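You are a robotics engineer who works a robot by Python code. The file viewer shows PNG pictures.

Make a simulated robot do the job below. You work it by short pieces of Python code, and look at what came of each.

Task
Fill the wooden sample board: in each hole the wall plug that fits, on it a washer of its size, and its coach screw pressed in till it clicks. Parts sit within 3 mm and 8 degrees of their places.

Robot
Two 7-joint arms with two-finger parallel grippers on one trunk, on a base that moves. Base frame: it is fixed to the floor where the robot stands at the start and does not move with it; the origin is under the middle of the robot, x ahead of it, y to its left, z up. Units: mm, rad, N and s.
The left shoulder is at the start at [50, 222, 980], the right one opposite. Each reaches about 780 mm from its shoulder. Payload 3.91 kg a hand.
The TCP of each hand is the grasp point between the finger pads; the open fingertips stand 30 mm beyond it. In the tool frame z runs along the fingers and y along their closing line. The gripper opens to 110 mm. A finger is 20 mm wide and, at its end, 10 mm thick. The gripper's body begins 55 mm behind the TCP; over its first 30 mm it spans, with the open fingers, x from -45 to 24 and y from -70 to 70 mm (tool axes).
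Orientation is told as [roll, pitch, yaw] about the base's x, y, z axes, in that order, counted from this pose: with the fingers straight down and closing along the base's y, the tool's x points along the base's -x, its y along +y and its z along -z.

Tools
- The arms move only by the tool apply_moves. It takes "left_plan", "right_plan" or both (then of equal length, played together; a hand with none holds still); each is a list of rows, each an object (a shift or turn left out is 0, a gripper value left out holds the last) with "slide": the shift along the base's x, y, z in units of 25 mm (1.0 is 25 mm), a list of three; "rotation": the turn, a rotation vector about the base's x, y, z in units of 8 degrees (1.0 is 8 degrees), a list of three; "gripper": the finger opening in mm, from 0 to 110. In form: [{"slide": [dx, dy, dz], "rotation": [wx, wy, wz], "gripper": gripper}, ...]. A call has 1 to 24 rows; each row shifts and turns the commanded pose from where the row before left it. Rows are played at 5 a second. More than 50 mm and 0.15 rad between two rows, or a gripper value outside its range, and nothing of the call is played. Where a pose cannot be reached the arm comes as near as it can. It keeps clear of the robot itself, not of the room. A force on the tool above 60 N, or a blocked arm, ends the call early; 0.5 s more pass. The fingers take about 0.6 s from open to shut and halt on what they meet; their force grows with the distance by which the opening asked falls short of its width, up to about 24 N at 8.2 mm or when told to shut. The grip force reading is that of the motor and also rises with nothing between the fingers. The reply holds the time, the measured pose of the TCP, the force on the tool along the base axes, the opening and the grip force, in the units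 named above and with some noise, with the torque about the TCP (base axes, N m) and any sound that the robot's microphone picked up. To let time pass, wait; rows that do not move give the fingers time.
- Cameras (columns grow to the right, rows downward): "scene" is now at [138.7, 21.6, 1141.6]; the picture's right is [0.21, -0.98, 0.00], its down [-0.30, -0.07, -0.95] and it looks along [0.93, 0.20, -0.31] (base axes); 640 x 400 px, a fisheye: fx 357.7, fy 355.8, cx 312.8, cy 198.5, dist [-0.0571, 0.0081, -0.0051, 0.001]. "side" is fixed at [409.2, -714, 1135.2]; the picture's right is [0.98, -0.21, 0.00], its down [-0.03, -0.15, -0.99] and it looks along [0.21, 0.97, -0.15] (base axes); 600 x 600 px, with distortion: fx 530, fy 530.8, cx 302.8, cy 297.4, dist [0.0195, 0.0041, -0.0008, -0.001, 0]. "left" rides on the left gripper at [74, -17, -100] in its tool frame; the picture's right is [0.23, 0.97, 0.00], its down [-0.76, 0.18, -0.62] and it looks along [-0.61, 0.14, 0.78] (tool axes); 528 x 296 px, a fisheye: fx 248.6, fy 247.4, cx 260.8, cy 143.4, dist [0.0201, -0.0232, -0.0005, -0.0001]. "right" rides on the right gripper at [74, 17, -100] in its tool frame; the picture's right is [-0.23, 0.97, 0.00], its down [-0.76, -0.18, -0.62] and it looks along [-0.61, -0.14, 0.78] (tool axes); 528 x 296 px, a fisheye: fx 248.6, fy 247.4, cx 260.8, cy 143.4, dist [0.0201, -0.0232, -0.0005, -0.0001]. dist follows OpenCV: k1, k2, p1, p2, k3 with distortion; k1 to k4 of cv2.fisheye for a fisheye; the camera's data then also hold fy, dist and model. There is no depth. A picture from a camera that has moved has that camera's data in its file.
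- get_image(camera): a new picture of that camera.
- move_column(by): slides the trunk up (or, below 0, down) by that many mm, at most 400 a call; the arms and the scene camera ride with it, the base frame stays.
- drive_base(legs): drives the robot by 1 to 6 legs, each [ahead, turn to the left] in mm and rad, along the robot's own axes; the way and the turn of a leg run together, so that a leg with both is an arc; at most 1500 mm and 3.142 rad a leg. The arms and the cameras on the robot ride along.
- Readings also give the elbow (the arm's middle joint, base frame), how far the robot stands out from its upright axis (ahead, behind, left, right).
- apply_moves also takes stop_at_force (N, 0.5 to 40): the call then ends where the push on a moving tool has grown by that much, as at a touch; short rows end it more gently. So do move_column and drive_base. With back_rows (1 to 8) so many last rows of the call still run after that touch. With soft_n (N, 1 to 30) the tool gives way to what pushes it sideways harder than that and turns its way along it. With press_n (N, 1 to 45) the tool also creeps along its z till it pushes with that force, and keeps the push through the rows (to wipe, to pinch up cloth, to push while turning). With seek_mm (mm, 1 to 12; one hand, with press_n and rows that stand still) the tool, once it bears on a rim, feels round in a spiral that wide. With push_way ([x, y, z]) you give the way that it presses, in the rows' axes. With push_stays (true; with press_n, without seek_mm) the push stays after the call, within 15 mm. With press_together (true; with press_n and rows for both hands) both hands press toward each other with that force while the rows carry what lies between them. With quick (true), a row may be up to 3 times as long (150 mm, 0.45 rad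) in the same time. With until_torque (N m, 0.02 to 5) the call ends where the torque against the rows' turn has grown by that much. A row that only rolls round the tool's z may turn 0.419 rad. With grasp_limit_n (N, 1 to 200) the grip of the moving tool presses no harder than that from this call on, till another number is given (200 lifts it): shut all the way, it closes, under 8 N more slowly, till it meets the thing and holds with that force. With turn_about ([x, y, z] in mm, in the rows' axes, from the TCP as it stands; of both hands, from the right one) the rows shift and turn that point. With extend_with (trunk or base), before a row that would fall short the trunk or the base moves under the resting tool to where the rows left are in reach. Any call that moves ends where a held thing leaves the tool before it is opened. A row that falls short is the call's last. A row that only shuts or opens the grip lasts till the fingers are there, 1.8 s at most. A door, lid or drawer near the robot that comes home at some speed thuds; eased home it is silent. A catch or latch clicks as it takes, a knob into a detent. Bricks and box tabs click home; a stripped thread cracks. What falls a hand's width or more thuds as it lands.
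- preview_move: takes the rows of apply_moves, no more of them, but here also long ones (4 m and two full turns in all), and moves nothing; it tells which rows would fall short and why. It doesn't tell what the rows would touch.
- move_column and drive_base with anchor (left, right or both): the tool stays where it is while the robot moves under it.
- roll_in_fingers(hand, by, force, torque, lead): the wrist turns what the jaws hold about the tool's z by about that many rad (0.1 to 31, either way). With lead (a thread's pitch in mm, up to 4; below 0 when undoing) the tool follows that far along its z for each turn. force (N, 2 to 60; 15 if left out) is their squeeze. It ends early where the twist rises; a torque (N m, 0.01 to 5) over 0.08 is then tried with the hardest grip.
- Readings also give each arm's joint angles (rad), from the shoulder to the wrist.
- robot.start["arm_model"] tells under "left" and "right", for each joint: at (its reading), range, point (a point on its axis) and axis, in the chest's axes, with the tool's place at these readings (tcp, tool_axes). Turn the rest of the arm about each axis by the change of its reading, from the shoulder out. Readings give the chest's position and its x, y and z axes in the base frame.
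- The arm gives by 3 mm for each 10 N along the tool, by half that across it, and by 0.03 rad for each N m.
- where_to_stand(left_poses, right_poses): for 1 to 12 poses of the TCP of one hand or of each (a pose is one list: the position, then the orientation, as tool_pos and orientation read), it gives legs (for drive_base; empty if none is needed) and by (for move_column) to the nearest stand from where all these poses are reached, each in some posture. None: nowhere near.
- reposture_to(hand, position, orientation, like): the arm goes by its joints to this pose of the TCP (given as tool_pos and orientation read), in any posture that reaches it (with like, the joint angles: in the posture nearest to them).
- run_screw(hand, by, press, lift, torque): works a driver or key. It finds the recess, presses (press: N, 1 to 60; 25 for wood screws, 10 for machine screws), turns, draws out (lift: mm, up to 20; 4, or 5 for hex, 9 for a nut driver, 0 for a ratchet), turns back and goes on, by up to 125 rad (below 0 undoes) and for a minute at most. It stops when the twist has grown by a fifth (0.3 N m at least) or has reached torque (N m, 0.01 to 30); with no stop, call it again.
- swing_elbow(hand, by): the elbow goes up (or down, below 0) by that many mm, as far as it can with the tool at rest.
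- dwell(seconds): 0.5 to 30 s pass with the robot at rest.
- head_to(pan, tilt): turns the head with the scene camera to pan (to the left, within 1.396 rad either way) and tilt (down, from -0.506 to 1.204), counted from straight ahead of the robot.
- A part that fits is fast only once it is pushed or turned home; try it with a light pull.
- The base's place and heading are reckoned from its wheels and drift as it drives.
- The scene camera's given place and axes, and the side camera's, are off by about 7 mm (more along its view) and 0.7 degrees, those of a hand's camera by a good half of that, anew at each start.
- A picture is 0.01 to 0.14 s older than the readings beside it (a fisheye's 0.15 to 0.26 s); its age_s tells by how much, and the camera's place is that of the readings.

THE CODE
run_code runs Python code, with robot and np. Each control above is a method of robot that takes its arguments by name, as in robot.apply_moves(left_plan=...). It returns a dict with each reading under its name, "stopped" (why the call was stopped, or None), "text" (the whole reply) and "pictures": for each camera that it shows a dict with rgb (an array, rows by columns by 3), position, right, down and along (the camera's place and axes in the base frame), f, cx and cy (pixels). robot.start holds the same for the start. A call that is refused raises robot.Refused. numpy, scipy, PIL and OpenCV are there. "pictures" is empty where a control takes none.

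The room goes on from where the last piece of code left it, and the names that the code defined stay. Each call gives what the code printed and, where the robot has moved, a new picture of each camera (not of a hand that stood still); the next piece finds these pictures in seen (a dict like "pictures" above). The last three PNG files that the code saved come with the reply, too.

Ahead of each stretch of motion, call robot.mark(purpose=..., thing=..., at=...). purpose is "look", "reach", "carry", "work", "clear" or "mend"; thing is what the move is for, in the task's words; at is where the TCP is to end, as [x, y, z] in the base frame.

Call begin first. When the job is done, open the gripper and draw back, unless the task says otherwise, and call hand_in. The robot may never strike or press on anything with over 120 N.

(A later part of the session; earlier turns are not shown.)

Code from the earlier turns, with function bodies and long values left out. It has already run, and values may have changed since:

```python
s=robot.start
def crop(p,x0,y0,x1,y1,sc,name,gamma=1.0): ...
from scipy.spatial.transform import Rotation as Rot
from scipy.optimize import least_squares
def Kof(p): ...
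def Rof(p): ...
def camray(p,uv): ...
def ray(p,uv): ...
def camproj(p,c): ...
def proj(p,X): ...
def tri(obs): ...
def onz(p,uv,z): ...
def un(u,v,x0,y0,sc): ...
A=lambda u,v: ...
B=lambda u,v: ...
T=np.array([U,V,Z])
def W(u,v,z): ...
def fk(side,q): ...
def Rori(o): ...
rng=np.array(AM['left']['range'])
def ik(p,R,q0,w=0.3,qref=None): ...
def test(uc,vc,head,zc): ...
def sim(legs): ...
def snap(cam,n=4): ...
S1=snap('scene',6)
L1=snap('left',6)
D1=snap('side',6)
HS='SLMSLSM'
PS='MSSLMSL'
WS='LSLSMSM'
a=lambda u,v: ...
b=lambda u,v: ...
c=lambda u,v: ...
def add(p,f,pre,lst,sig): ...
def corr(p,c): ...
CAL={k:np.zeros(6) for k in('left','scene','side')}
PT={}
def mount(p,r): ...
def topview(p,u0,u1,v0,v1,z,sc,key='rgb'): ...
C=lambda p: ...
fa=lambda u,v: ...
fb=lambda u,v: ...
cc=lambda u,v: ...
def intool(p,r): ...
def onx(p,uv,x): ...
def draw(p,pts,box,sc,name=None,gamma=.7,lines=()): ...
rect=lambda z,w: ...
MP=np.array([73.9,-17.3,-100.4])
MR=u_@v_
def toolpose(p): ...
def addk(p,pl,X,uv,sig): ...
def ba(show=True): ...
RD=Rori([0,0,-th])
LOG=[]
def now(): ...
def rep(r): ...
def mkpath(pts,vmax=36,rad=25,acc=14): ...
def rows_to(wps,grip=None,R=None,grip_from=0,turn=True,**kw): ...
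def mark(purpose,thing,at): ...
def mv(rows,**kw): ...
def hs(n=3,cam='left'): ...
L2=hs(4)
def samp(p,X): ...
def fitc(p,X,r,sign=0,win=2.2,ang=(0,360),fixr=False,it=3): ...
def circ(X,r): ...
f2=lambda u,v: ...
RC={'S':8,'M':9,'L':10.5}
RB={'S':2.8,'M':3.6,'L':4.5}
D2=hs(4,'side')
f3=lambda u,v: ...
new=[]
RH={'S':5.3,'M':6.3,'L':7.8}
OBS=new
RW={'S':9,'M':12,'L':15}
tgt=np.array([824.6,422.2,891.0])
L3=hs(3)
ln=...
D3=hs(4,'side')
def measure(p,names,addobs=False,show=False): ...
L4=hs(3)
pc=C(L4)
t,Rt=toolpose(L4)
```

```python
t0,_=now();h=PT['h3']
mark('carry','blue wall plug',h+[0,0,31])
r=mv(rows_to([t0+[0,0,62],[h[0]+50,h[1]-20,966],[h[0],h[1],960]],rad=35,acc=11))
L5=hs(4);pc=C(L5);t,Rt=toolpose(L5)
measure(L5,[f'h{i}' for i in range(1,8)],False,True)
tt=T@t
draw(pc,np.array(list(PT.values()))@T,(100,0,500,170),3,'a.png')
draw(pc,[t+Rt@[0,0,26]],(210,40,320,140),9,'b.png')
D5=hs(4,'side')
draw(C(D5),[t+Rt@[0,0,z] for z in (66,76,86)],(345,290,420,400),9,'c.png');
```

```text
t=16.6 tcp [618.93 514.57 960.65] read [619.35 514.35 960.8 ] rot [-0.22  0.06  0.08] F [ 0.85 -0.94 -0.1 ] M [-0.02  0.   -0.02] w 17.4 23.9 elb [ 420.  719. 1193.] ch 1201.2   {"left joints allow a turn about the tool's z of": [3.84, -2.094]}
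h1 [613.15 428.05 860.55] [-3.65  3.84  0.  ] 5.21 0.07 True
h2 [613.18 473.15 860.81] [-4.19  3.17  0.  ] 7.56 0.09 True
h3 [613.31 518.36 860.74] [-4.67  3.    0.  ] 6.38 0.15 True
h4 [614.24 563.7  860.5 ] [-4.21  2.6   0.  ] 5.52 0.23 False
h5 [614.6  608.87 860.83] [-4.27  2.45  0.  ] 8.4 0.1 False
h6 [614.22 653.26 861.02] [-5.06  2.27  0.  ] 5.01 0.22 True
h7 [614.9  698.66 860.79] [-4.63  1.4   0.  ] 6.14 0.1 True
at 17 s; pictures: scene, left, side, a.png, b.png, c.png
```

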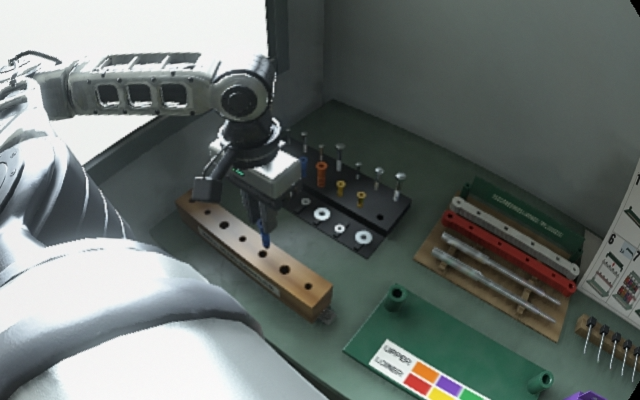

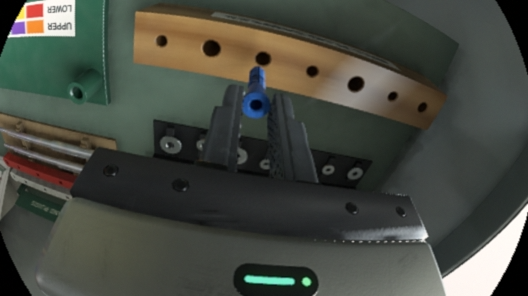

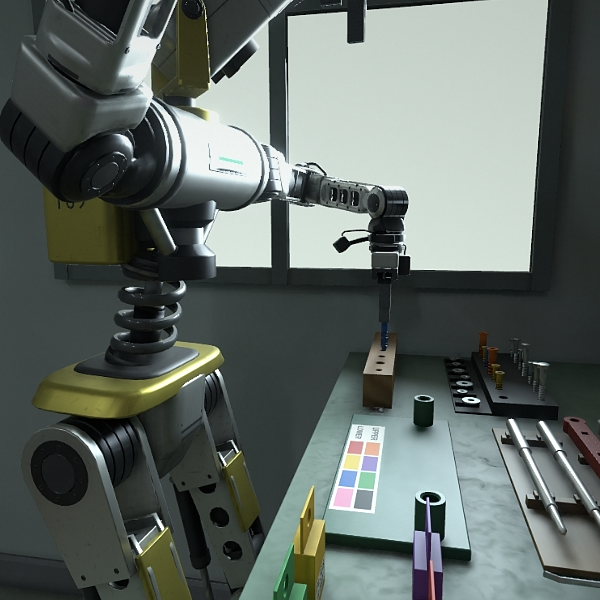

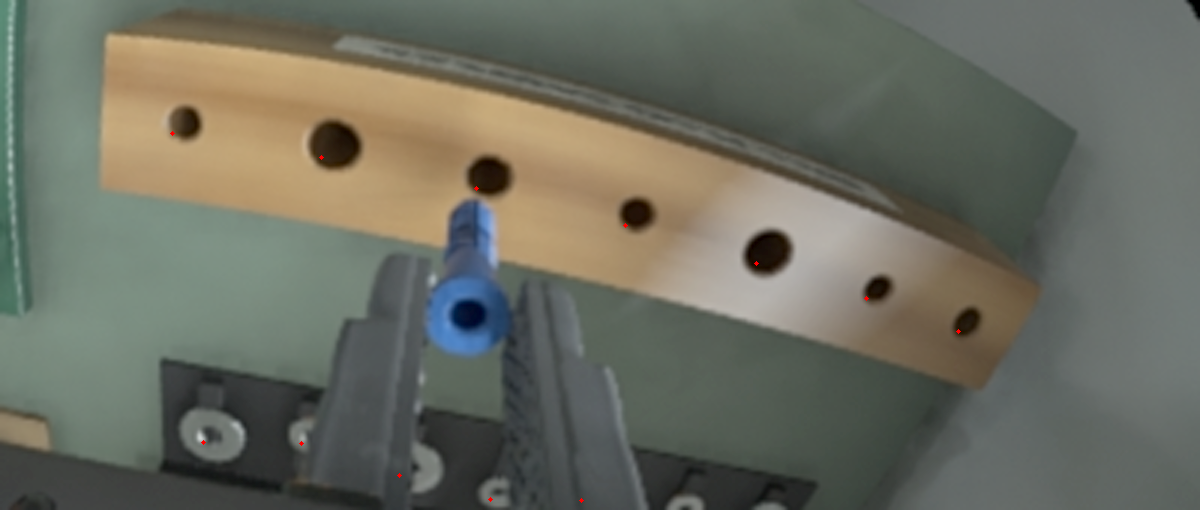

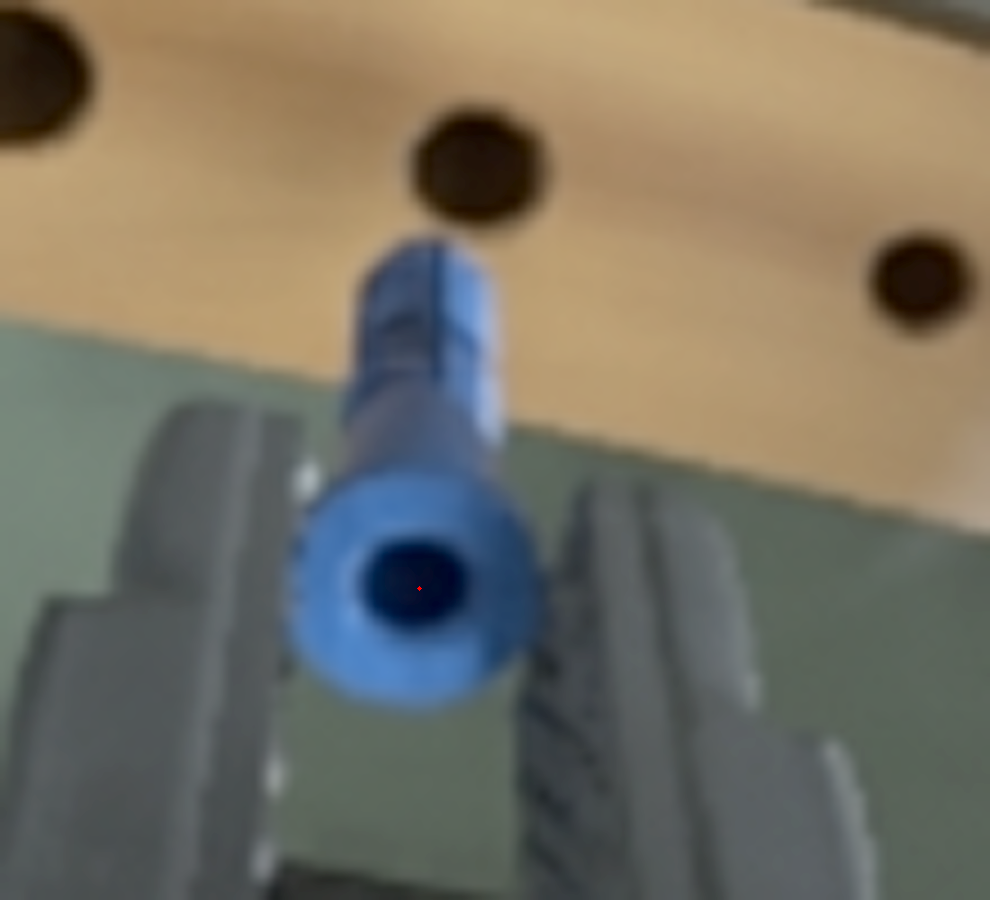

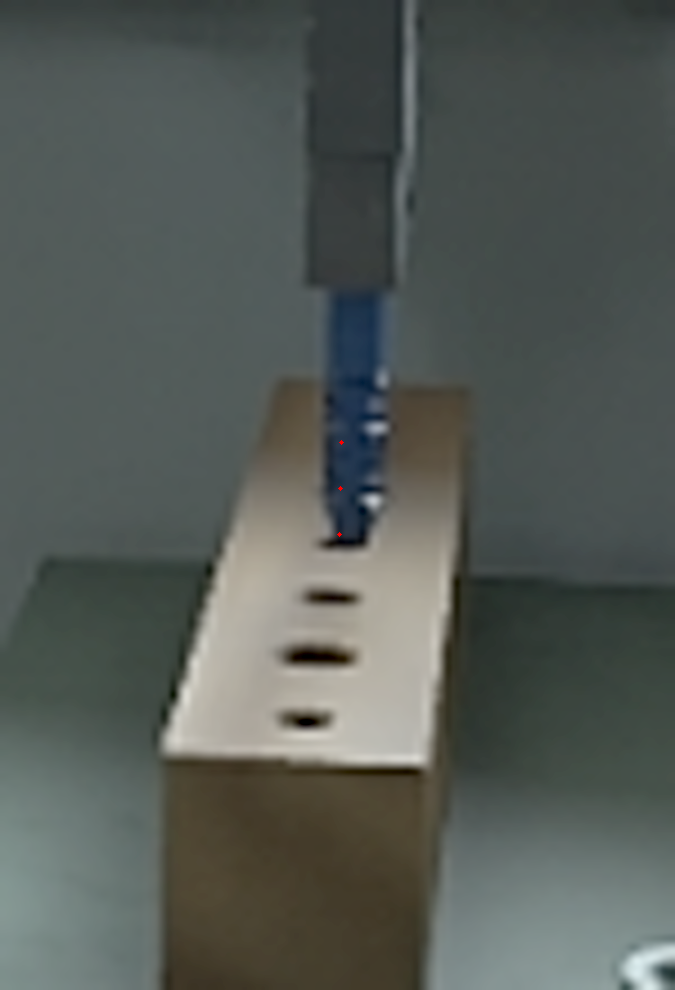

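```python
print(r['text'])
def onv(p,uv,v):
    d=ray(p,uv)@T.T;o=T@p['position'];return o+d*((v-o[1])/d[:,1])[:,None]
print('mullion',onv(C(D1),[(270,150),(287,150),(272,262),(289,262)],756))
ch=np.array(r['chest position']);Rb=np.array(r['chest axes']).T
q=np.array(r['left_joint angles']);tt_,_,pts=fk('left',q);print((pts@Rb.T+ch)@T.T,T@(Rb@tt_+ch))
def ikz(X,ez,q0):
    p=Rb.T@(np.array(X)@T-ch);R=Rb.T@RD
    def f(q):
        t,Rr,pts=fk('left',q)
        return np.r_[t-p,300*Rot.from_matrix(Rr@R.T).as_rotvec(),.05*(pts[3][2]+ch[2]-ez)]
    o=least_squares(f,np.clip(q0,rng[:,0]+1e-3,rng[:,1]-1e-3),bounds=(rng[:,0],rng[:,1]));return o.x,T@(Rb@fk('left',o.x)[2][3]+ch),round(np.linalg.norm(o.fun[:6]),1)
for ez in (1030,1190,1330):
    for X in [(614,428,960),(614,518,890),(614,518,960),(614,608,960),(614,698,960),(614,698,890),(700,698,960),(770,698,845),(885,695,910)]: print(ez,X,*ikz(X,ez,q))
S5=hs(3,'scene');R5=snap('right',3)
crop(R5,360,0,528,180,6,'a.png',.7);crop(D5,220,100,420,300,5,'b.png',.7)
```

```text
time: 16.6
left_tool_pos: [773.4, 223.6, 960.8]
left_orientation: [-0.004, 0.003, -0.413]
left_force: [0.4, -1.2, -0.1]
left_torque: [-0.02, 0.01, -0.02]
left_grip_width: 17.4
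left_grip_force: 23.9
left_joint angles: [1.716, 1.649, -1.93, 2.393, 1.41, -1.433, 0.867]
left_elbow: [672.8, 491.3, 1192.9]
right_tool_pos: [585.1, -117.6, 1363.0]
right_orientation: [0.0, 0.0, -0.524]
right_force: [-0.1, 0.7, 0.3]
right_torque: [-0.03, -0.01, 0.02]
right_grip_width: 110.1
right_grip_force: 0.1
right_joint angles: [2.403, 0.34, -1.339, 1.524, -0.723, 2.012, -1.656]
right_elbow: [430.8, -316.7, 1416.7]
left joints allow a turn about the tool's z of: [3.84, -2.094]
trunk travel left (down, up): [-442.0, 41.0]
robot x, y, heading: [372.5, 62.7, -0.524]
stands out: [320.0, 293.0, 584.0, 368.0]
chest position: [374.0, 64.0, 1201.2]
chest axes: [[0.8661, -0.4998, 0.0001], [0.4998, 0.8661, 0.0], [-0.0001, 0.0001, 1.0]]
head pan, tilt: [0.78, 0.801]
mullion [[ 341.02  756.   1275.22]
 [ 381.52  756.   1274.35]
 [ 342.77  756.   1014.66]
 [ 384.66  756.   1015.33]]
[[ 384.45  359.52 1201.21]
 [ 391.63  423.51 1201.21]
 [ 394.72  512.77 1200.21]
 [ 421.32  720.21 1193.6 ]
 [ 495.03  663.59 1177.73]
 [ 620.3   515.36 1151.01]
 [ 620.13  515.1  1096.01]] [619.61 514.61 961.01]
1030 (614, 428, 960) [ 0.24  0.96 -0.32  2.48  1.16 -2.01  1.1 ] [ 478.56  655.78 1035.48] 0.0
1030 (614, 518, 890) [ 2.05  1.6  -2.57  2.32  1.2  -1.21  0.91] [ 435.39  718.26 1187.9 ] 0.5
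1030 (614, 518, 960) [ 2.41  1.77 -2.57  2.41  1.35 -1.57  0.83] [ 404.33  717.69 1153.58] 0.8
1030 (614, 608, 960) [ 2.69  2.25 -2.47  2.23  1.13 -2.01  0.3 ] [ 355.96  669.24 1035.94] 0.0
1030 (614, 698, 960) [ 2.67  2.26 -2.29  1.97  1.07 -2.01 -0.04] [ 349.9   668.99 1036.99] 0.0
1030 (614, 698, 890) [ 2.6   2.31 -2.43  1.9   0.99 -1.78 -0.07] [ 332.15  660.4  1030.  ] 0.0
1030 (700, 698, 960) [ 2.57  1.78 -2.57  1.71  1.4  -1.58  0.13] [ 410.98  716.69 1149.83] 0.8
1030 (770, 698, 845) [ 0.27  0.91 -0.02  1.26  0.87 -1.63 -0.12] [ 485.5   649.01 1030.01] 0.0
1030 (885, 695, 910) [ 1.01  0.54  0.31  0.59 -0.   -1.69 -0.5 ] [ 632.06  555.75 1084.25] 0.3
1190 (614, 428, 960) [ 1.48  1.33 -1.72  2.48  1.37 -1.45  1.28] [ 513.35  695.6  1190.01] 0.0
1190 (614, 518, 890) [ 1.85  1.59 -2.37  2.32  1.2  -1.2   0.92] [ 437.33  718.06 1190.01] 0.0
1190 (614, 518, 960) [ 1.79  1.68 -2.    2.41  1.39 -1.44  0.86] [ 412.54  720.85 1190.  ] 0.0
1190 (614, 608, 960) [ 1.65  1.89 -1.83  2.23  1.44 -1.44  0.47] [ 350.41  718.72 1190.  ] 0.0
1190 (614, 698, 960) [ 1.64  1.96 -1.79  1.97  1.48 -1.44  0.13] [ 328.58  714.83 1190.  ] 0.0
1190 (614, 698, 890) [ 1.61  1.89 -2.01  1.9   1.42 -1.19  0.15] [ 347.85  718.35 1190.  ] 0.0
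1190 (700, 698, 960) [ 1.85  1.67 -1.99  1.7   1.52 -1.43  0.15] [ 414.98  720.66 1190.  ] 0.0
1190 (770, 698, 845) [ 1.57  1.27 -2.19  1.26  1.78 -0.99  0.05] [ 526.57  689.29 1190.02] 0.0
1190 (885, 695, 910) [ 1.58  0.84 -2.27  0.59  2.18 -1.21 -0.25] [ 624.12  610.04 1190.03] 0.0
1330 (614, 428, 960) [ 2.25  1.16 -2.57  2.48  1.45 -1.15  1.33] [ 532.37  677.38 1269.89] 0.2
1330 (614, 518, 890) [-0.67  2.23 -0.18  2.32  1.29 -0.54  1.2 ] [ 544.77  644.71 1330.02] 0.0
1330 (614, 518, 960) [-0.16  2.06 -0.32  2.41  1.56 -0.9   0.91] [ 460.6   683.56 1330.01] 0.0
1330 (614, 608, 960) [ 0.24  2.07 -0.79  2.23  1.69 -0.89  0.47] [ 404.59  692.25 1330.  ] 0.0
1330 (614, 698, 960) [ 0.34  2.09 -0.98  1.97  1.88 -0.87  0.06] [ 388.32  692.54 1330.  ] 0.0
1330 (614, 698, 890) [-0.26  2.1  -0.77  1.9   2.04 -0.49  0.01] [ 470.58  680.71 1330.01] 0.0
1330 (700, 698, 960) [-0.27  2.08 -0.43  1.7   2.11 -0.86 -0.01] [ 475.02  679.3  1330.01] 0.0
1330 (770, 698, 845) [ 1.81  1.19 -2.57  1.27  1.96 -0.88  0.  ] [ 543.57  679.9  1213.36] 0.1
1330 (885, 695, 910) [ 1.65  0.79 -2.57  0.6   2.44 -1.15 -0.3 ] [ 631.11  601.33 1202.64] 0.6
at 17 s; pictures: a.png, b.png
```

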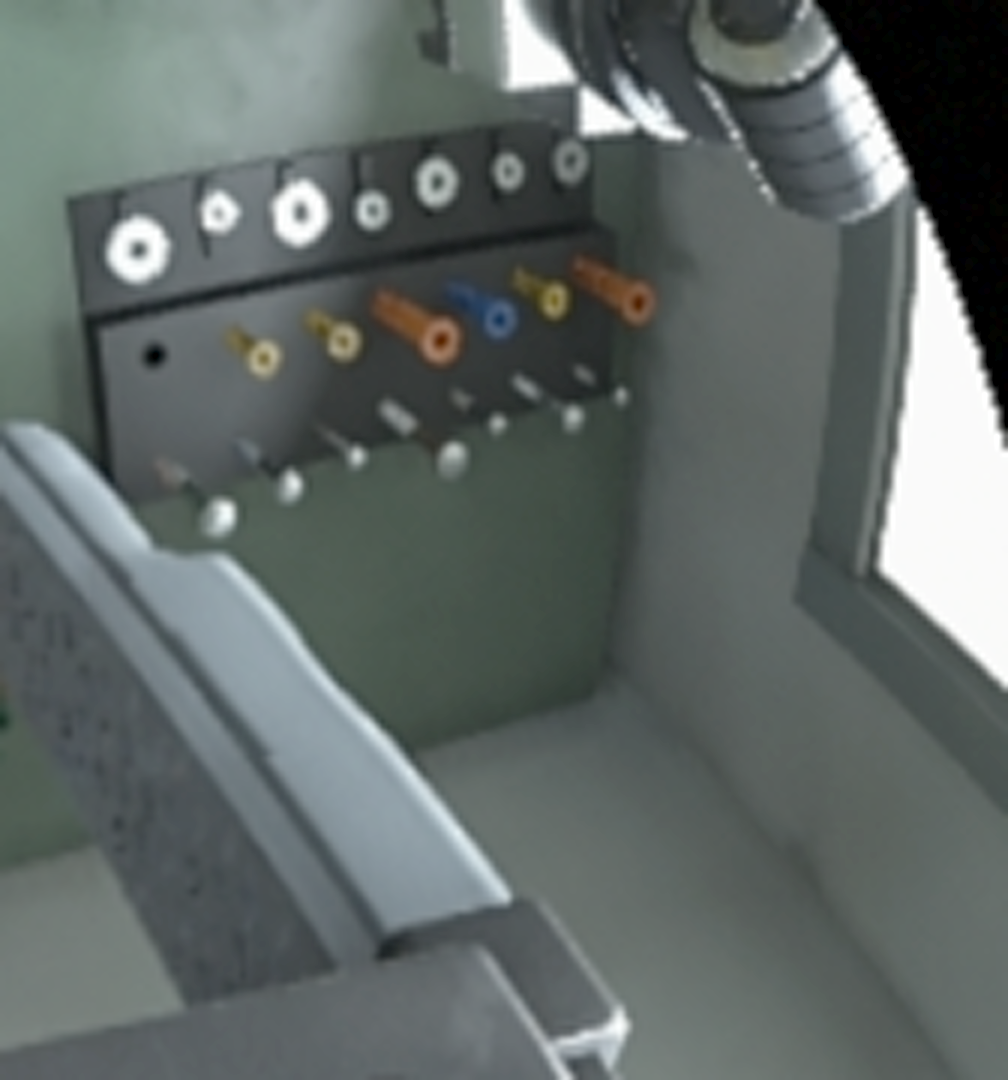

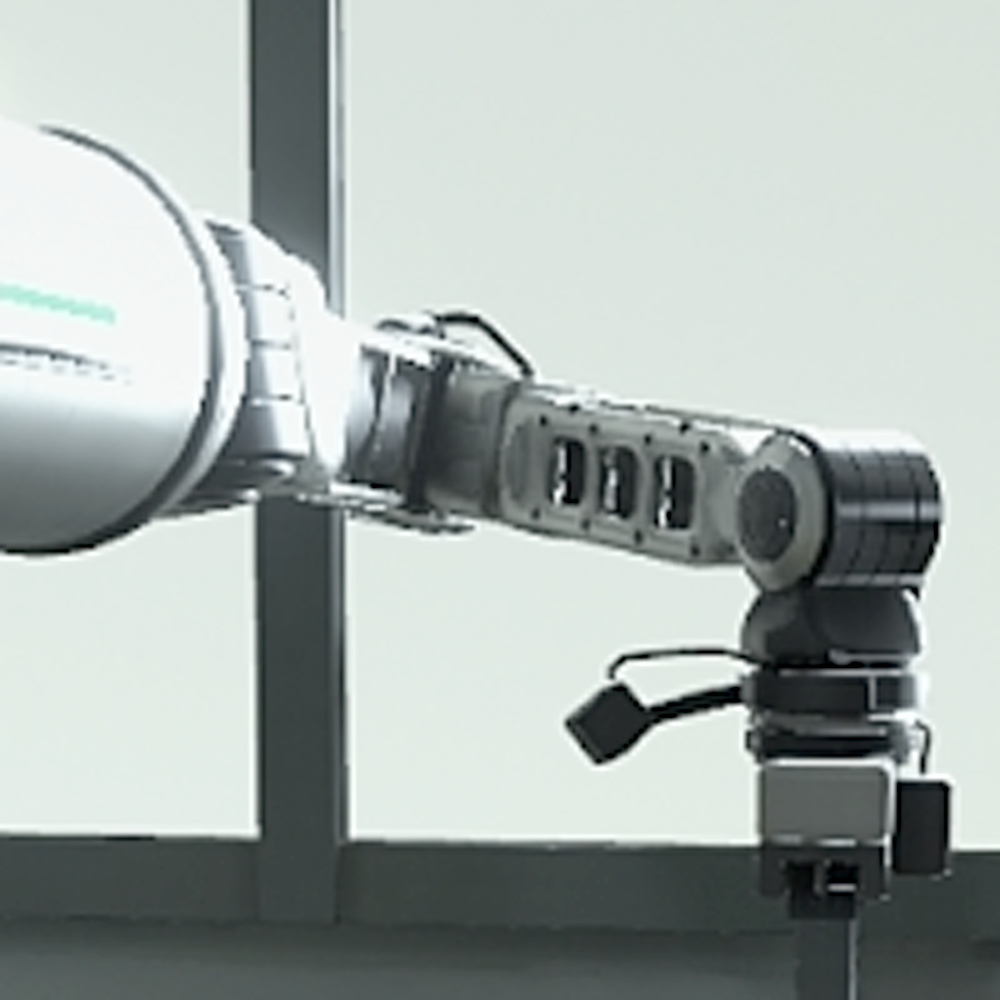

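```python
def jac(q):
    t,R,pts=fk('left',q);J=np.zeros((6,7))
    for i in range(7):
        d=q.copy();d[i]+=1e-5;t2,R2,_=fk('left',d);J[:3,i]=(t2-t)/1e-5/1000;J[3:,i]=Rot.from_matrix(R2@R.T).as_rotvec()/1e-5
    return t,R,J
def simpath(q,wps):
    q=q.copy()
    for X in wps:
        p=Rb.T@(np.array(X)@T-ch);R=Rb.T@RD;mx=np.zeros(3)
        for k in range(60):
            t,Rr,J=jac(q);e=p-t;n=np.linalg.norm(e)
            if n<.1 and k>0: break
            e=np.r_[e*min(1,12/n)/1000,Rot.from_matrix(R@Rr.T).as_rotvec()]
            dq=np.linalg.pinv(J)@e;bad=(q+dq<rng[:,0])|(q+dq>rng[:,1])
            if bad.any(): J[:,bad]=0;dq=np.linalg.pinv(J)@e
            q+=dq;el=T@(Rb@fk('left',q)[2][3]+ch)
            if el[1]>mx[1]: mx=el
        print(X,q,el.round(),'max',mx.round())
    return q
for ez in (1045,1080):
    ql,el,e=ikz((614,518,955),ez,np.array([0.2,1,-.3,2.4,1.1,-2,.8]));print(ql,el,e)
    simpath(ql,[(614,518,890),(825,467,885),(614,428,950),(614,428,890),(825,600,890),(825,600,950),(614,698,960),(614,698,890),(825,695,900),(614,608,970),(614,608,890),(885,695,900),(614,653,960)])
```

```text
[-0.28  1.    0.3   2.41  1.16 -1.95  0.7 ] [ 395.23  677.59 1045.  ] 0.0
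(614, 518, 890) [-0.38  0.93  0.18  2.32  0.96 -1.78  0.61] [ 372.  668. 1032.] max [ 390.  676. 1042.]
(825, 467, 885) [ 0.61  0.63 -0.44  1.51  0.78 -1.85  0.44] [ 565.  573. 1010.] max [ 386.  667. 1029.]
(614, 428, 950) [ 0.19  0.93 -0.31  2.47  1.11 -2.01  1.07] [ 471.  652. 1026.] max [ 471.  652. 1026.]
(614, 428, 890) [ 0.05  0.94 -0.39  2.39  0.91 -1.82  0.98] [ 445.  654. 1020.] max [ 449.  655. 1022.]
(825, 600, 890) [ 0.6   0.89 -0.41  1.34  0.97 -1.71  0.18] [ 540.  635. 1052.] max [ 462.  665. 1040.]
(825, 600, 950) [ 0.69  0.93 -0.39  1.41  1.01 -1.85  0.21] [ 548.  642. 1071.] max [ 548.  642. 1071.]
(614, 698, 960) [-0.61  0.96  0.89  1.97  1.16 -1.9   0.01] [ 339.  683. 1064.] max [ 428.  710. 1128.]
(614, 698, 890) [-0.63  0.89  0.72  1.9   1.05 -1.71 -0.03] [ 328.  672. 1050.] max [ 336.  681. 1061.]
(825, 695, 900) [ 0.65  0.93 -0.29  1.08  0.92 -1.69 -0.12] [ 542.  644. 1068.] max [ 419.  693. 1077.]
(614, 608, 970) [-0.49  0.95  0.71  2.24  1.2  -1.98  0.34] [ 356.  679. 1051.] max [ 417.  697. 1085.]
(614, 608, 890) [-0.56  0.87  0.53  2.15  1.   -1.76  0.26] [ 334.  665. 1035.] max [ 352.  676. 1048.]
(885, 695, 900) [ 1.03  0.74 -0.42  0.56  0.73 -1.59 -0.31] [ 615.  594. 1100.] max [ 420.  681. 1054.]
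(614, 653, 960) [-0.51  0.9   0.79  2.11  1.13 -1.98  0.14] [ 347.  672. 1043.] max [ 425.  693. 1077.]
[-0.36  1.13  0.32  2.41  1.23 -1.82  0.75] [ 396.25  696.01 1080.  ] 0.0
(614, 518, 890) [-0.42  1.07  0.15  2.32  1.02 -1.66  0.69] [ 381.  688. 1064.] max [ 392.  695. 1077.]
(825, 467, 885) [ 0.63  0.67 -0.5   1.51  0.84 -1.81  0.47] [ 566.  582. 1018.] max [ 395.  687. 1062.]
(614, 428, 950) [ 0.2   0.94 -0.31  2.47  1.11 -2.    1.07] [ 471.  652. 1027.] max [ 471.  652. 1027.]
(614, 428, 890) [ 0.05  0.94 -0.4   2.39  0.91 -1.82  0.99] [ 445.  655. 1020.] max [ 449.  655. 1023.]
(825, 600, 890) [ 0.6   0.9  -0.41  1.34  0.97 -1.71  0.18] [ 540.  636. 1053.] max [ 463.  665. 1041.]
(825, 600, 950) [ 0.69  0.93 -0.39  1.41  1.01 -1.85  0.21] [ 548.  642. 1071.] max [ 548.  642. 1071.]
(614, 698, 960) [-0.62  0.96  0.89  1.97  1.17 -1.9   0.01] [ 339.  683. 1065.] max [ 428.  711. 1130.]
(614, 698, 890) [-0.63  0.9   0.72  1.9   1.06 -1.71 -0.03] [ 328.  673. 1050.] max [ 336.  681. 1062.]
(825, 695, 900) [ 0.65  0.94 -0.29  1.08  0.92 -1.69 -0.12] [ 542.  644. 1068.] max [ 419.  694. 1078.]
(614, 608, 970) [-0.5   0.95  0.71  2.24  1.2  -1.98  0.34] [ 356.  679. 1052.] max [ 417.  697. 1086.]
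(614, 608, 890) [-0.56  0.87  0.53  2.15  1.   -1.76  0.26] [ 334.  665. 1036.] max [ 351.  677. 1049.]
(885, 695, 900) [ 1.03  0.74 -0.42  0.56  0.73 -1.59 -0.31] [ 615.  594. 1100.] max [ 420.  682. 1055.]
(614, 653, 960) [-0.51  0.9   0.79  2.11  1.13 -1.98  0.14] [ 346.  672. 1043.] max [ 425.  693. 1078.]
at 17 s; pictures: none, as the robot has not moved
```

```python
for i in range(7): PT[f'h{i+1}']=np.array([613.05+.29*i,428.3+45*i,861.])
RH={'S':5.2,'M':6.25,'L':7.8}
def locate(p,names,show=False):
    p.pop('loc',None)
    base=C(p);base['position']=base['position']+p.get('guess',np.zeros(3))@T;p['loc']=base
    for it in range(2):
        m=measure(p,names)
        if len(m)<2: print('few landmarks',list(m));break
        X=np.array([PT[n] for n in m])@T;uv=np.array(list(m.values()))
        f=lambda c:np.r_[((proj(corr(base,c),X)-uv)/.2).ravel(),c[:3]/2,c[3:]/.004]
        o=least_squares(f,np.zeros(6),x_scale='jac',loss='soft_l1',f_scale=1.5);p['loc']=corr(base,o.x)
    pc=p['loc'];c=CAL['left'];Rn=Rof(pc)@Rot.from_rotvec(c[3:]).as_matrix().T;Rt=Rn@MR.T
    t=pc['position']-Rn@c[:3]-Rt@MP;t0,_=toolpose(p)
    p['t']=T@t;p['Rt']=Rt;p['off']=T@(t-t0);p['n']=len(m)
    print('loc',p['t'],'off',p['off'],'rot',np.degrees(T@Rot.from_matrix(Rt@RD.T).as_rotvec()),'n',len(m),'rms',round(np.sqrt(np.mean(o.fun**2)),2) if len(m)>1 else None)
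    if show: measure(p,names,False,True)
    return p
HN=[f'h{i}' for i in range(1,8)]
locate(L5,HN,True)
def plugmodel(top,s_,Ln):
    rb={'S':5,'M':6,'L':7.5}[s_];top=np.array(top)
    return [circ(top,RC[s_]),circ(top-[0,0,Ln-8],rb),circ(top-[0,0,Ln],rb-2.5)]
draw(L5['loc'],[],(210,40,320,140),9,'a.png',lines=plugmodel(L5['t']-[0,0,26],'M',58.5))
h=PT['h3']
r=mv(rows_to([h+[0.2,0.2,84.5+3]-L5['off']],acc=8))
L6=locate(hs(3),HN)
draw(L6['loc'],[],(210,40,320,140),9,'b.png',lines=plugmodel(L6['t']-[0,0,26],'M',58.5)+[circ(h,6.25)])
D6=hs(4,'side');crop(D6,360,315,405,380,14,'c.png',.7)
```

```text
loc [619.15 514.49 960.3 ] off [ 0.22 -0.08 -0.35] rot [-0.18  0.06  0.13] n 5 rms 0.62
h1 [613.18 428.33 861.  ] [0.13 0.03 0.  ] 5.19 0.08 True
h2 [613.27 473.22 861.  ] [-0.07 -0.08  0.  ] 7.54 0.08 True
h3 [613.32 518.28 861.  ] [-0.31 -0.02  0.  ] 6.35 0.17 True
h4 [614.14 563.44 861.  ] [0.22 0.14 0.  ] 5.51 0.23 False
h5 [614.58 608.63 861.  ] [0.37 0.33 0.  ] 8.39 0.08 False
h6 [614.22 653.1  861.  ] [-0.28 -0.2   0.  ] 5.0 0.21 True
h7 [614.8  698.24 861.  ] [ 0.01 -0.06  0.  ] 6.13 0.08 True
t=17.5 tcp [614.27 519.38 947.9 ] read [614.54 519.12 949.8 ] rot [-0.28  0.17 -0.08] F [ 0.51 -0.43 -0.1 ] M [-0.04  0.02  0.01] w 17.4 24.0 elb [ 414.  723. 1192.] ch 1201.2   {"left joints allow a turn about the tool's z of": [3.84, -2.094]}
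loc [612.36 519.09 949.15] off [-1.91 -0.28  1.25] rot [-0.2   0.22  0.23] n 4 rms 0.84
at 18 s; pictures: scene, left, side, a.png, b.png, c.png
```

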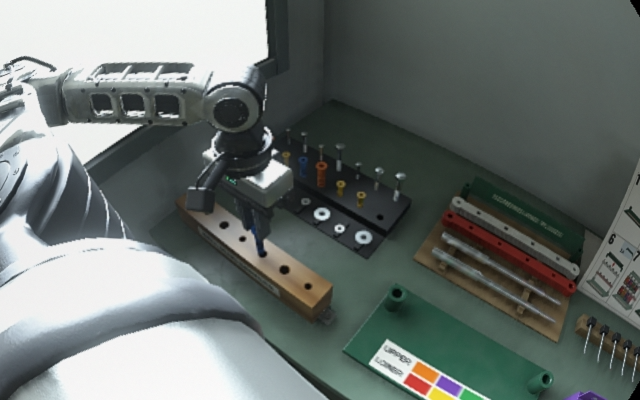

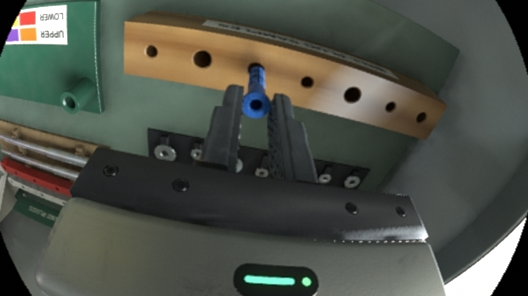

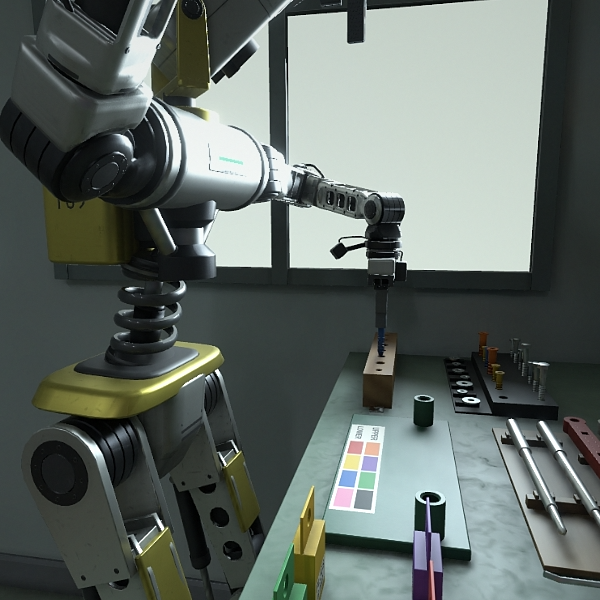

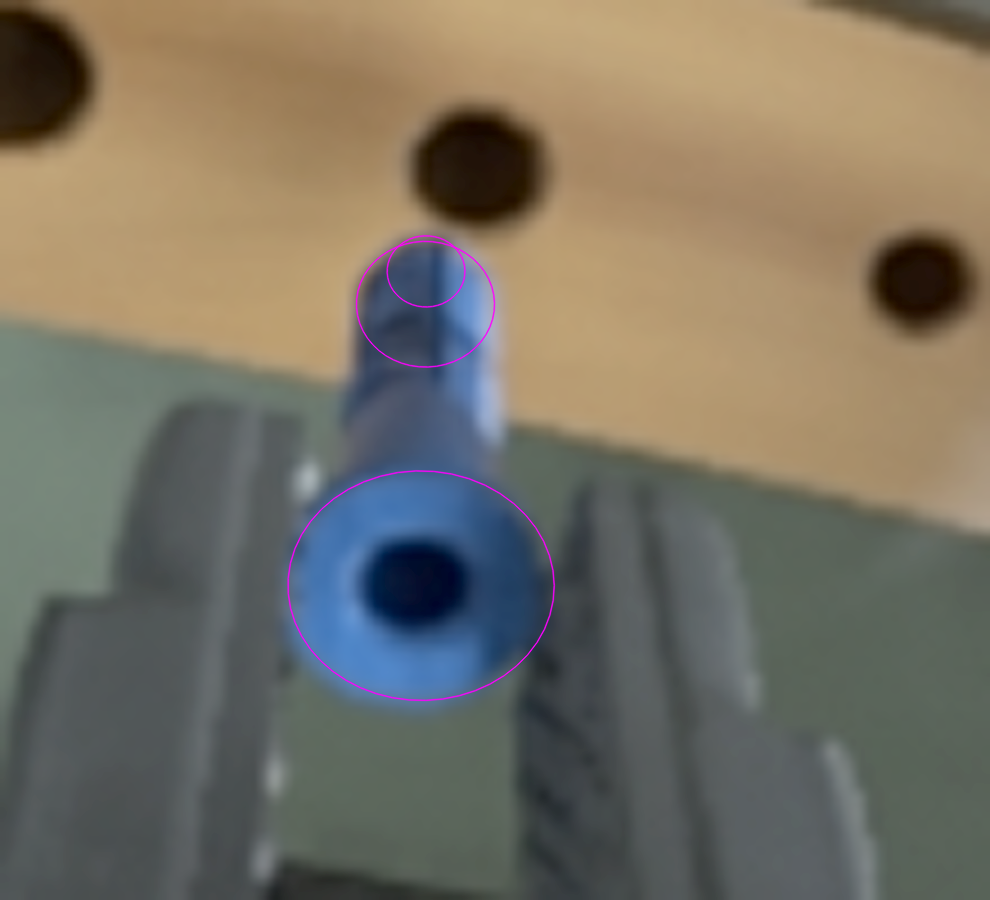

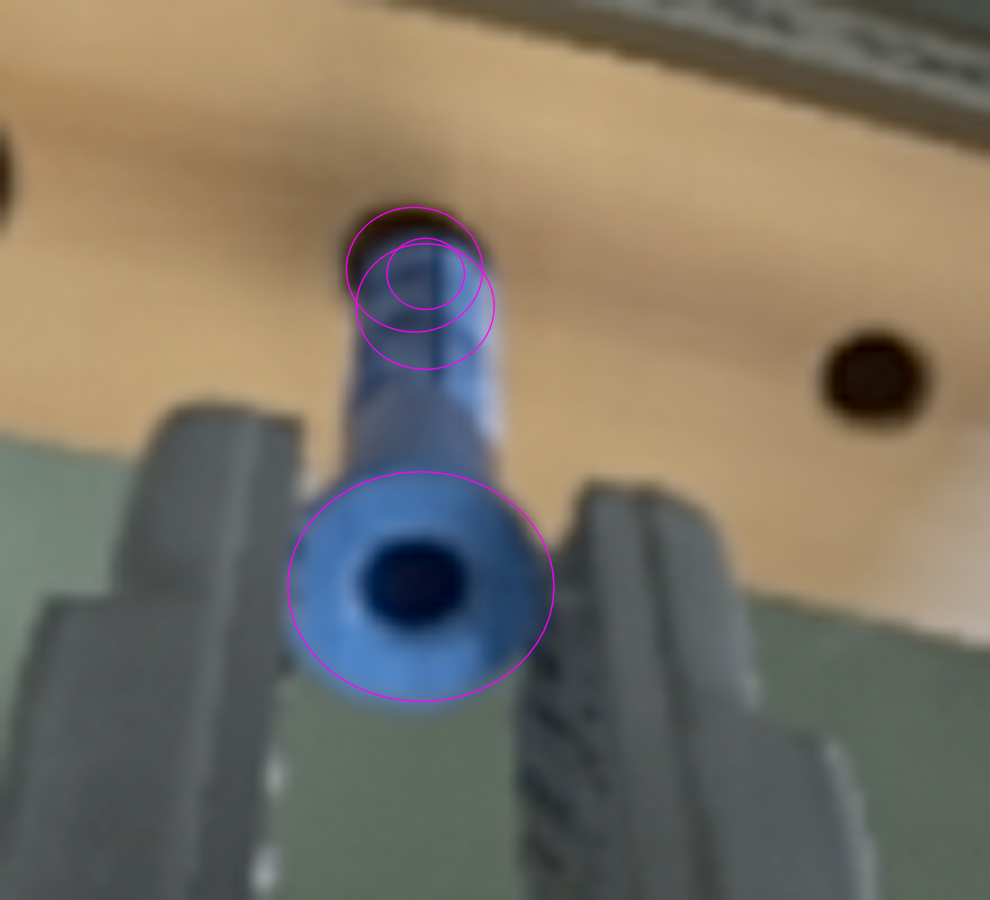

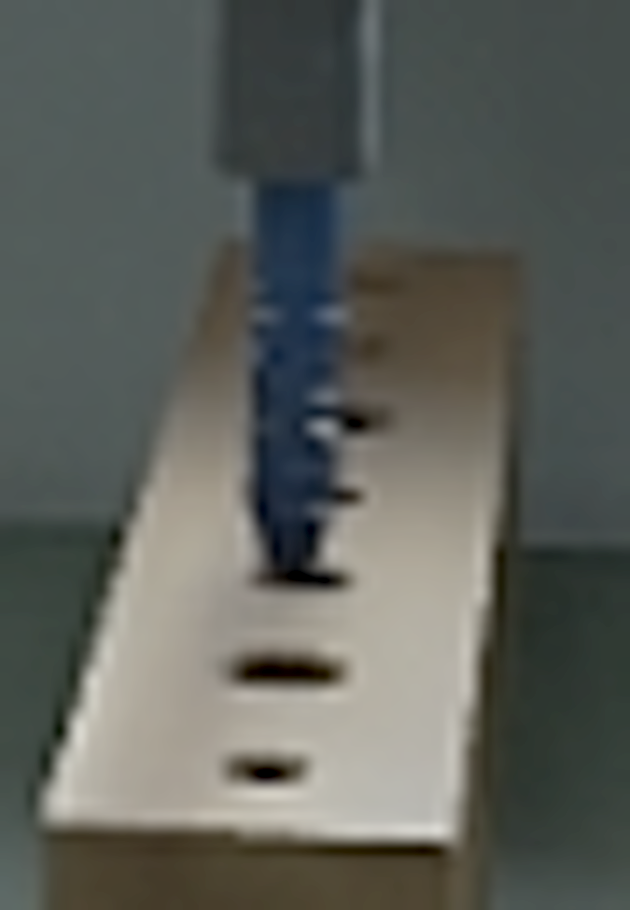

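```python
def rel(ds,**kw): return [dict({'slide':(np.array(d,float)@T/25).tolist()},**kw) for d in ds]
e=h-L6['t'];dz=892.5-L6['t'][2]
mark('work','blue wall plug',h+[0,0,31])
r=mv(rel([[e[0]*.8,e[1],-3]]+[[0,0,(dz+3)/11]]*11),stop_at_force=8)
L7=locate(hs(3),HN)
draw(L7['loc'],[],(200,55,320,145),9,'b.png',lines=[circ(h+[0,0,2],9)])
D7=hs(4,'side');crop(D7,360,325,405,380,14,'c.png',.7)
```

```text
t=20.2 tcp [615.31 516.75 904.82] read [615.59 519.47 904.9 ] rot [-0.22  0.09  0.02] F [-0.02 -1.21  0.8 ] M [-0.03 -0.01  0.05] w 17.4 23.7 elb [ 433.  717. 1191.] ch 1201.1 STOP: stopped in row 11 (left hand): the force on the tool changed by as much as was asked; the commanded pose now lies on the row's line, as far along as the tool got {"left joints allow a turn about the tool's z of": [3.84, -2.094], 'stopped in row 11 (left hand)': "the force on the tool changed by as much as was asked; the commanded pose now lies on the row's line, as far along as the tool got"}
loc [612.79 519.08 906.27] off [-2.51  2.34  1.45] rot [-0.23  0.14  0.07] n 2 rms 0.61
at 20 s; pictures: scene, left, side, b.png, c.png
```

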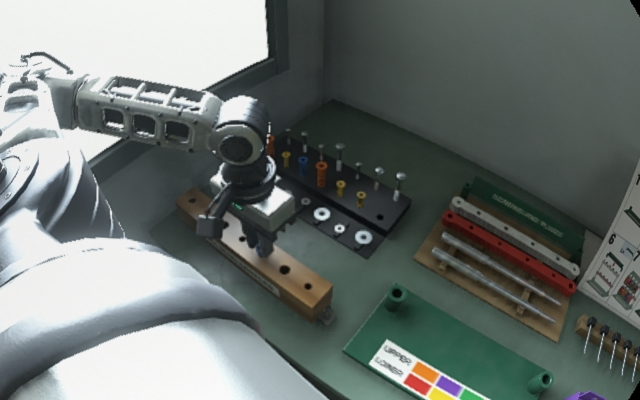

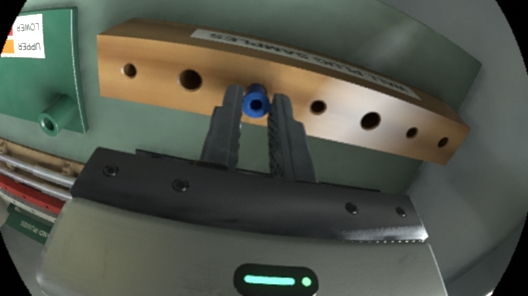

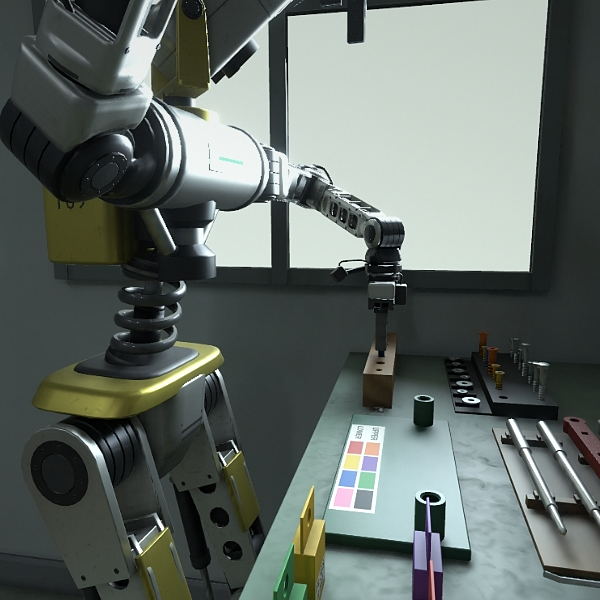

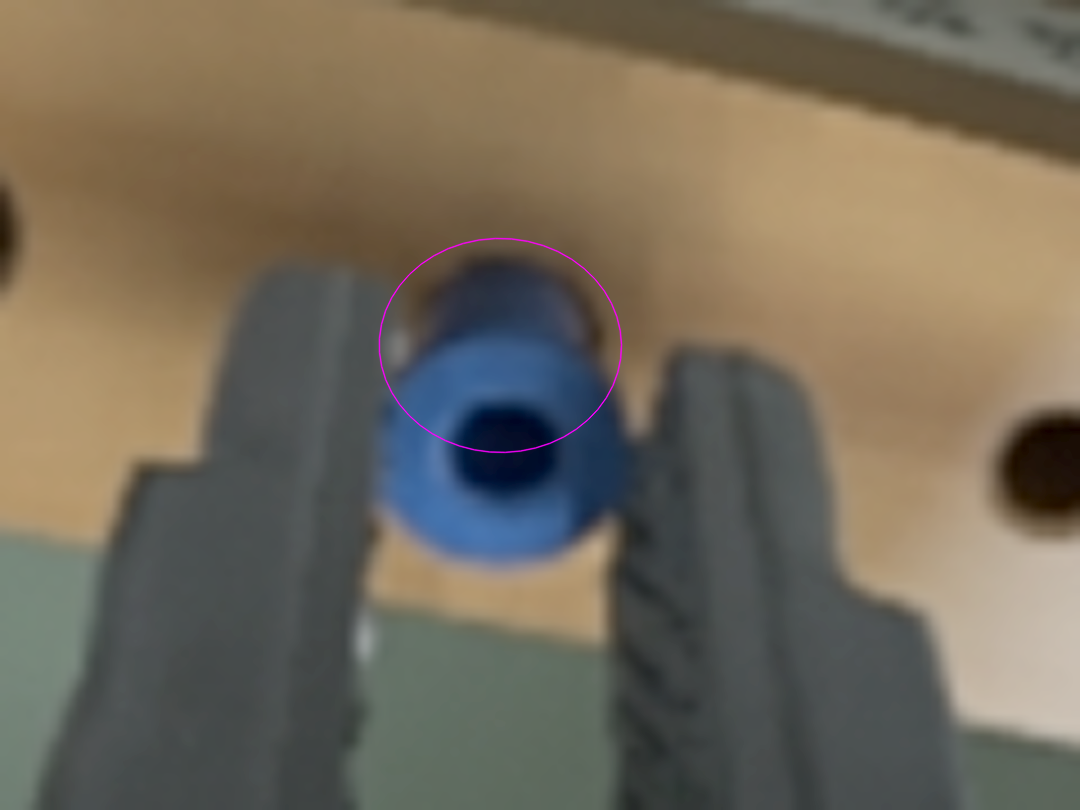

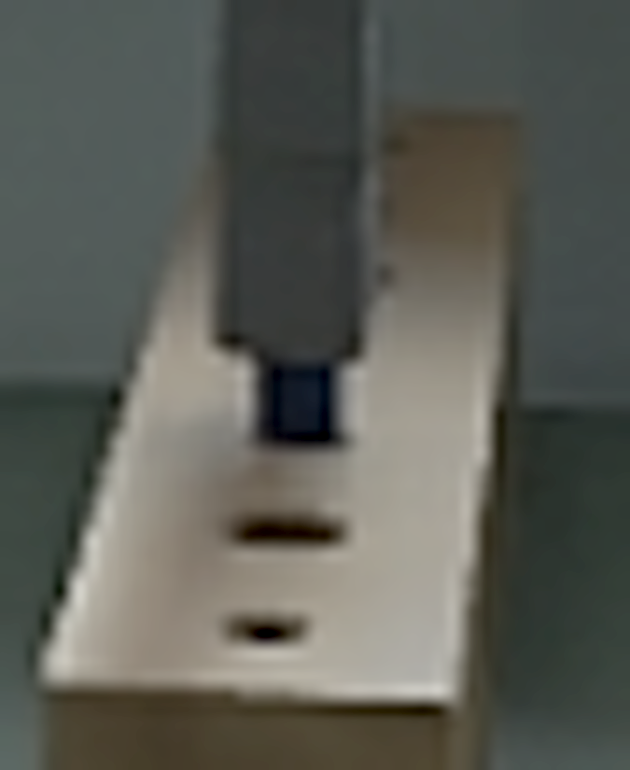

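```python
r=mv(rel([[0.1,-0.1,-3]]*5),stop_at_force=25)
def measure(p,names,addobs=False,show=False):
    pc=C(p) if 'loc' not in p else p['loc'];out={}
    for n in names:
        i=int(n[1])-1;X=PT[n];uv=proj(pc,X@T)[0]
        if not(5<uv[0]<520 and 1<uv[1]<290): continue
        try:
            if n[0]=='h': o=fitc(pc,X,RH[HS[i]],1,3);Xc=o[0];r0=RH[HS[i]]
            elif n[0]=='w': o=fitc(pc,X,RW[WS[i]],-1,3);Xc=o[0];r0=RW[WS[i]]
            else:
                z_=(PS if n[0]=='p' else HS)[i]
                o=fitc(pc,X,RC[z_],0);o2=fitc(pc,o[0],RB[z_]+.3,1,1.5);Xc=(o[0]+o2[0])/2;r0=RC[z_]
        except TypeError: continue
        good=abs(o[1]-r0)<.7 and o[2]<.28
        if show: print(n,Xc,Xc-X,round(o[1],2),round(o[2],2),good)
        if good:
            out[n]=proj(pc,Xc@T)[0]
            if addobs: OBS.append((p,n,out[n],.2))
    return out
def now():
    r=LAST;return T@r['left_tool_pos'],Rori(r['left_orientation'])
def rep(r):
    global LAST;LAST=r
    t,Rt=now();LOG.append((r,t,Rt))
    ex={k:v for k,v in r.items() if k not in s and k!='pictures' and not k.startswith(('left joints allow','right_mean','stopped in'))}
    print(f"t={r['time']} tcp",t,'rot',np.degrees(T@Rot.from_matrix(Rt@RD.T).as_rotvec()),'F',T@r['left_force'],'M',T@r['left_torque'],'w',r['left_grip_width'],r['left_grip_force'],'elb',(T@r['left_elbow']).round(),'ch',r['chest position'][2],'STOP:' if r['stopped'] else '',(r['stopped'] or '')[:110],ex or '')
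    return r
def hs(n=3,cam='left'):
    p=snap(cam,n);p['cam']=cam
    if cam=='left':
        t,Rt=now();p['position']=t@T+Rt@MP;p['right'],p['down'],p['along']=(Rt@MR).T
    return p
def look(names,guess=None,show=False,n=3):
    p=hs(n)
    if guess is not None: p['guess']=np.array(guess,float)
    return locate(p,names,show)
LAST=r
L8=look([n for n in HN if n!='h3'],[-2,0,0],True)
draw(L8['loc'],[],(200,55,320,145),9,'b.png',lines=[circ(h+[0,0,2],9)])
D8=hs(4,'side');crop(D8,360,325,405,380,14,'c.png',.7)
```

```text
t=21.6 tcp [616.13 517.63 896.57] read [615.84 516.63 897.1 ] rot [ 0.06 -0.19  0.26] F [-0.42 -1.28 21.  ] M [ 0.01  0.   -0.01] w 17.6 23.3 elb [ 438.  717. 1192.] ch 1200.3   {"left joints allow a turn about the tool's z of": [3.84, -2.094]}
loc [614.11 518.29 899.64] off [-1.74  1.66  2.54] rot [ 0.02 -0.16  0.37] n 3 rms 0.63
h1 [613.08 428.4  861.  ] [0.03 0.1  0.  ] 5.1 0.08 True
h2 [613.28 473.22 861.  ] [-0.06 -0.08  0.  ] 7.55 0.05 True
h4 [614.75 563.6  861.  ] [0.83 0.3  0.  ] 6.01 0.12 False
h5 [615.01 608.74 861.  ] [0.8  0.44 0.  ] 8.54 0.06 False
h6 [615.47 654.2  861.  ] [0.97 0.9  0.  ] 5.99 0.08 False
h7 [614.84 698.34 861.  ] [0.05 0.04 0.  ] 6.12 0.27 True
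at 22 s; pictures: scene, left, side, b.png, c.png
```

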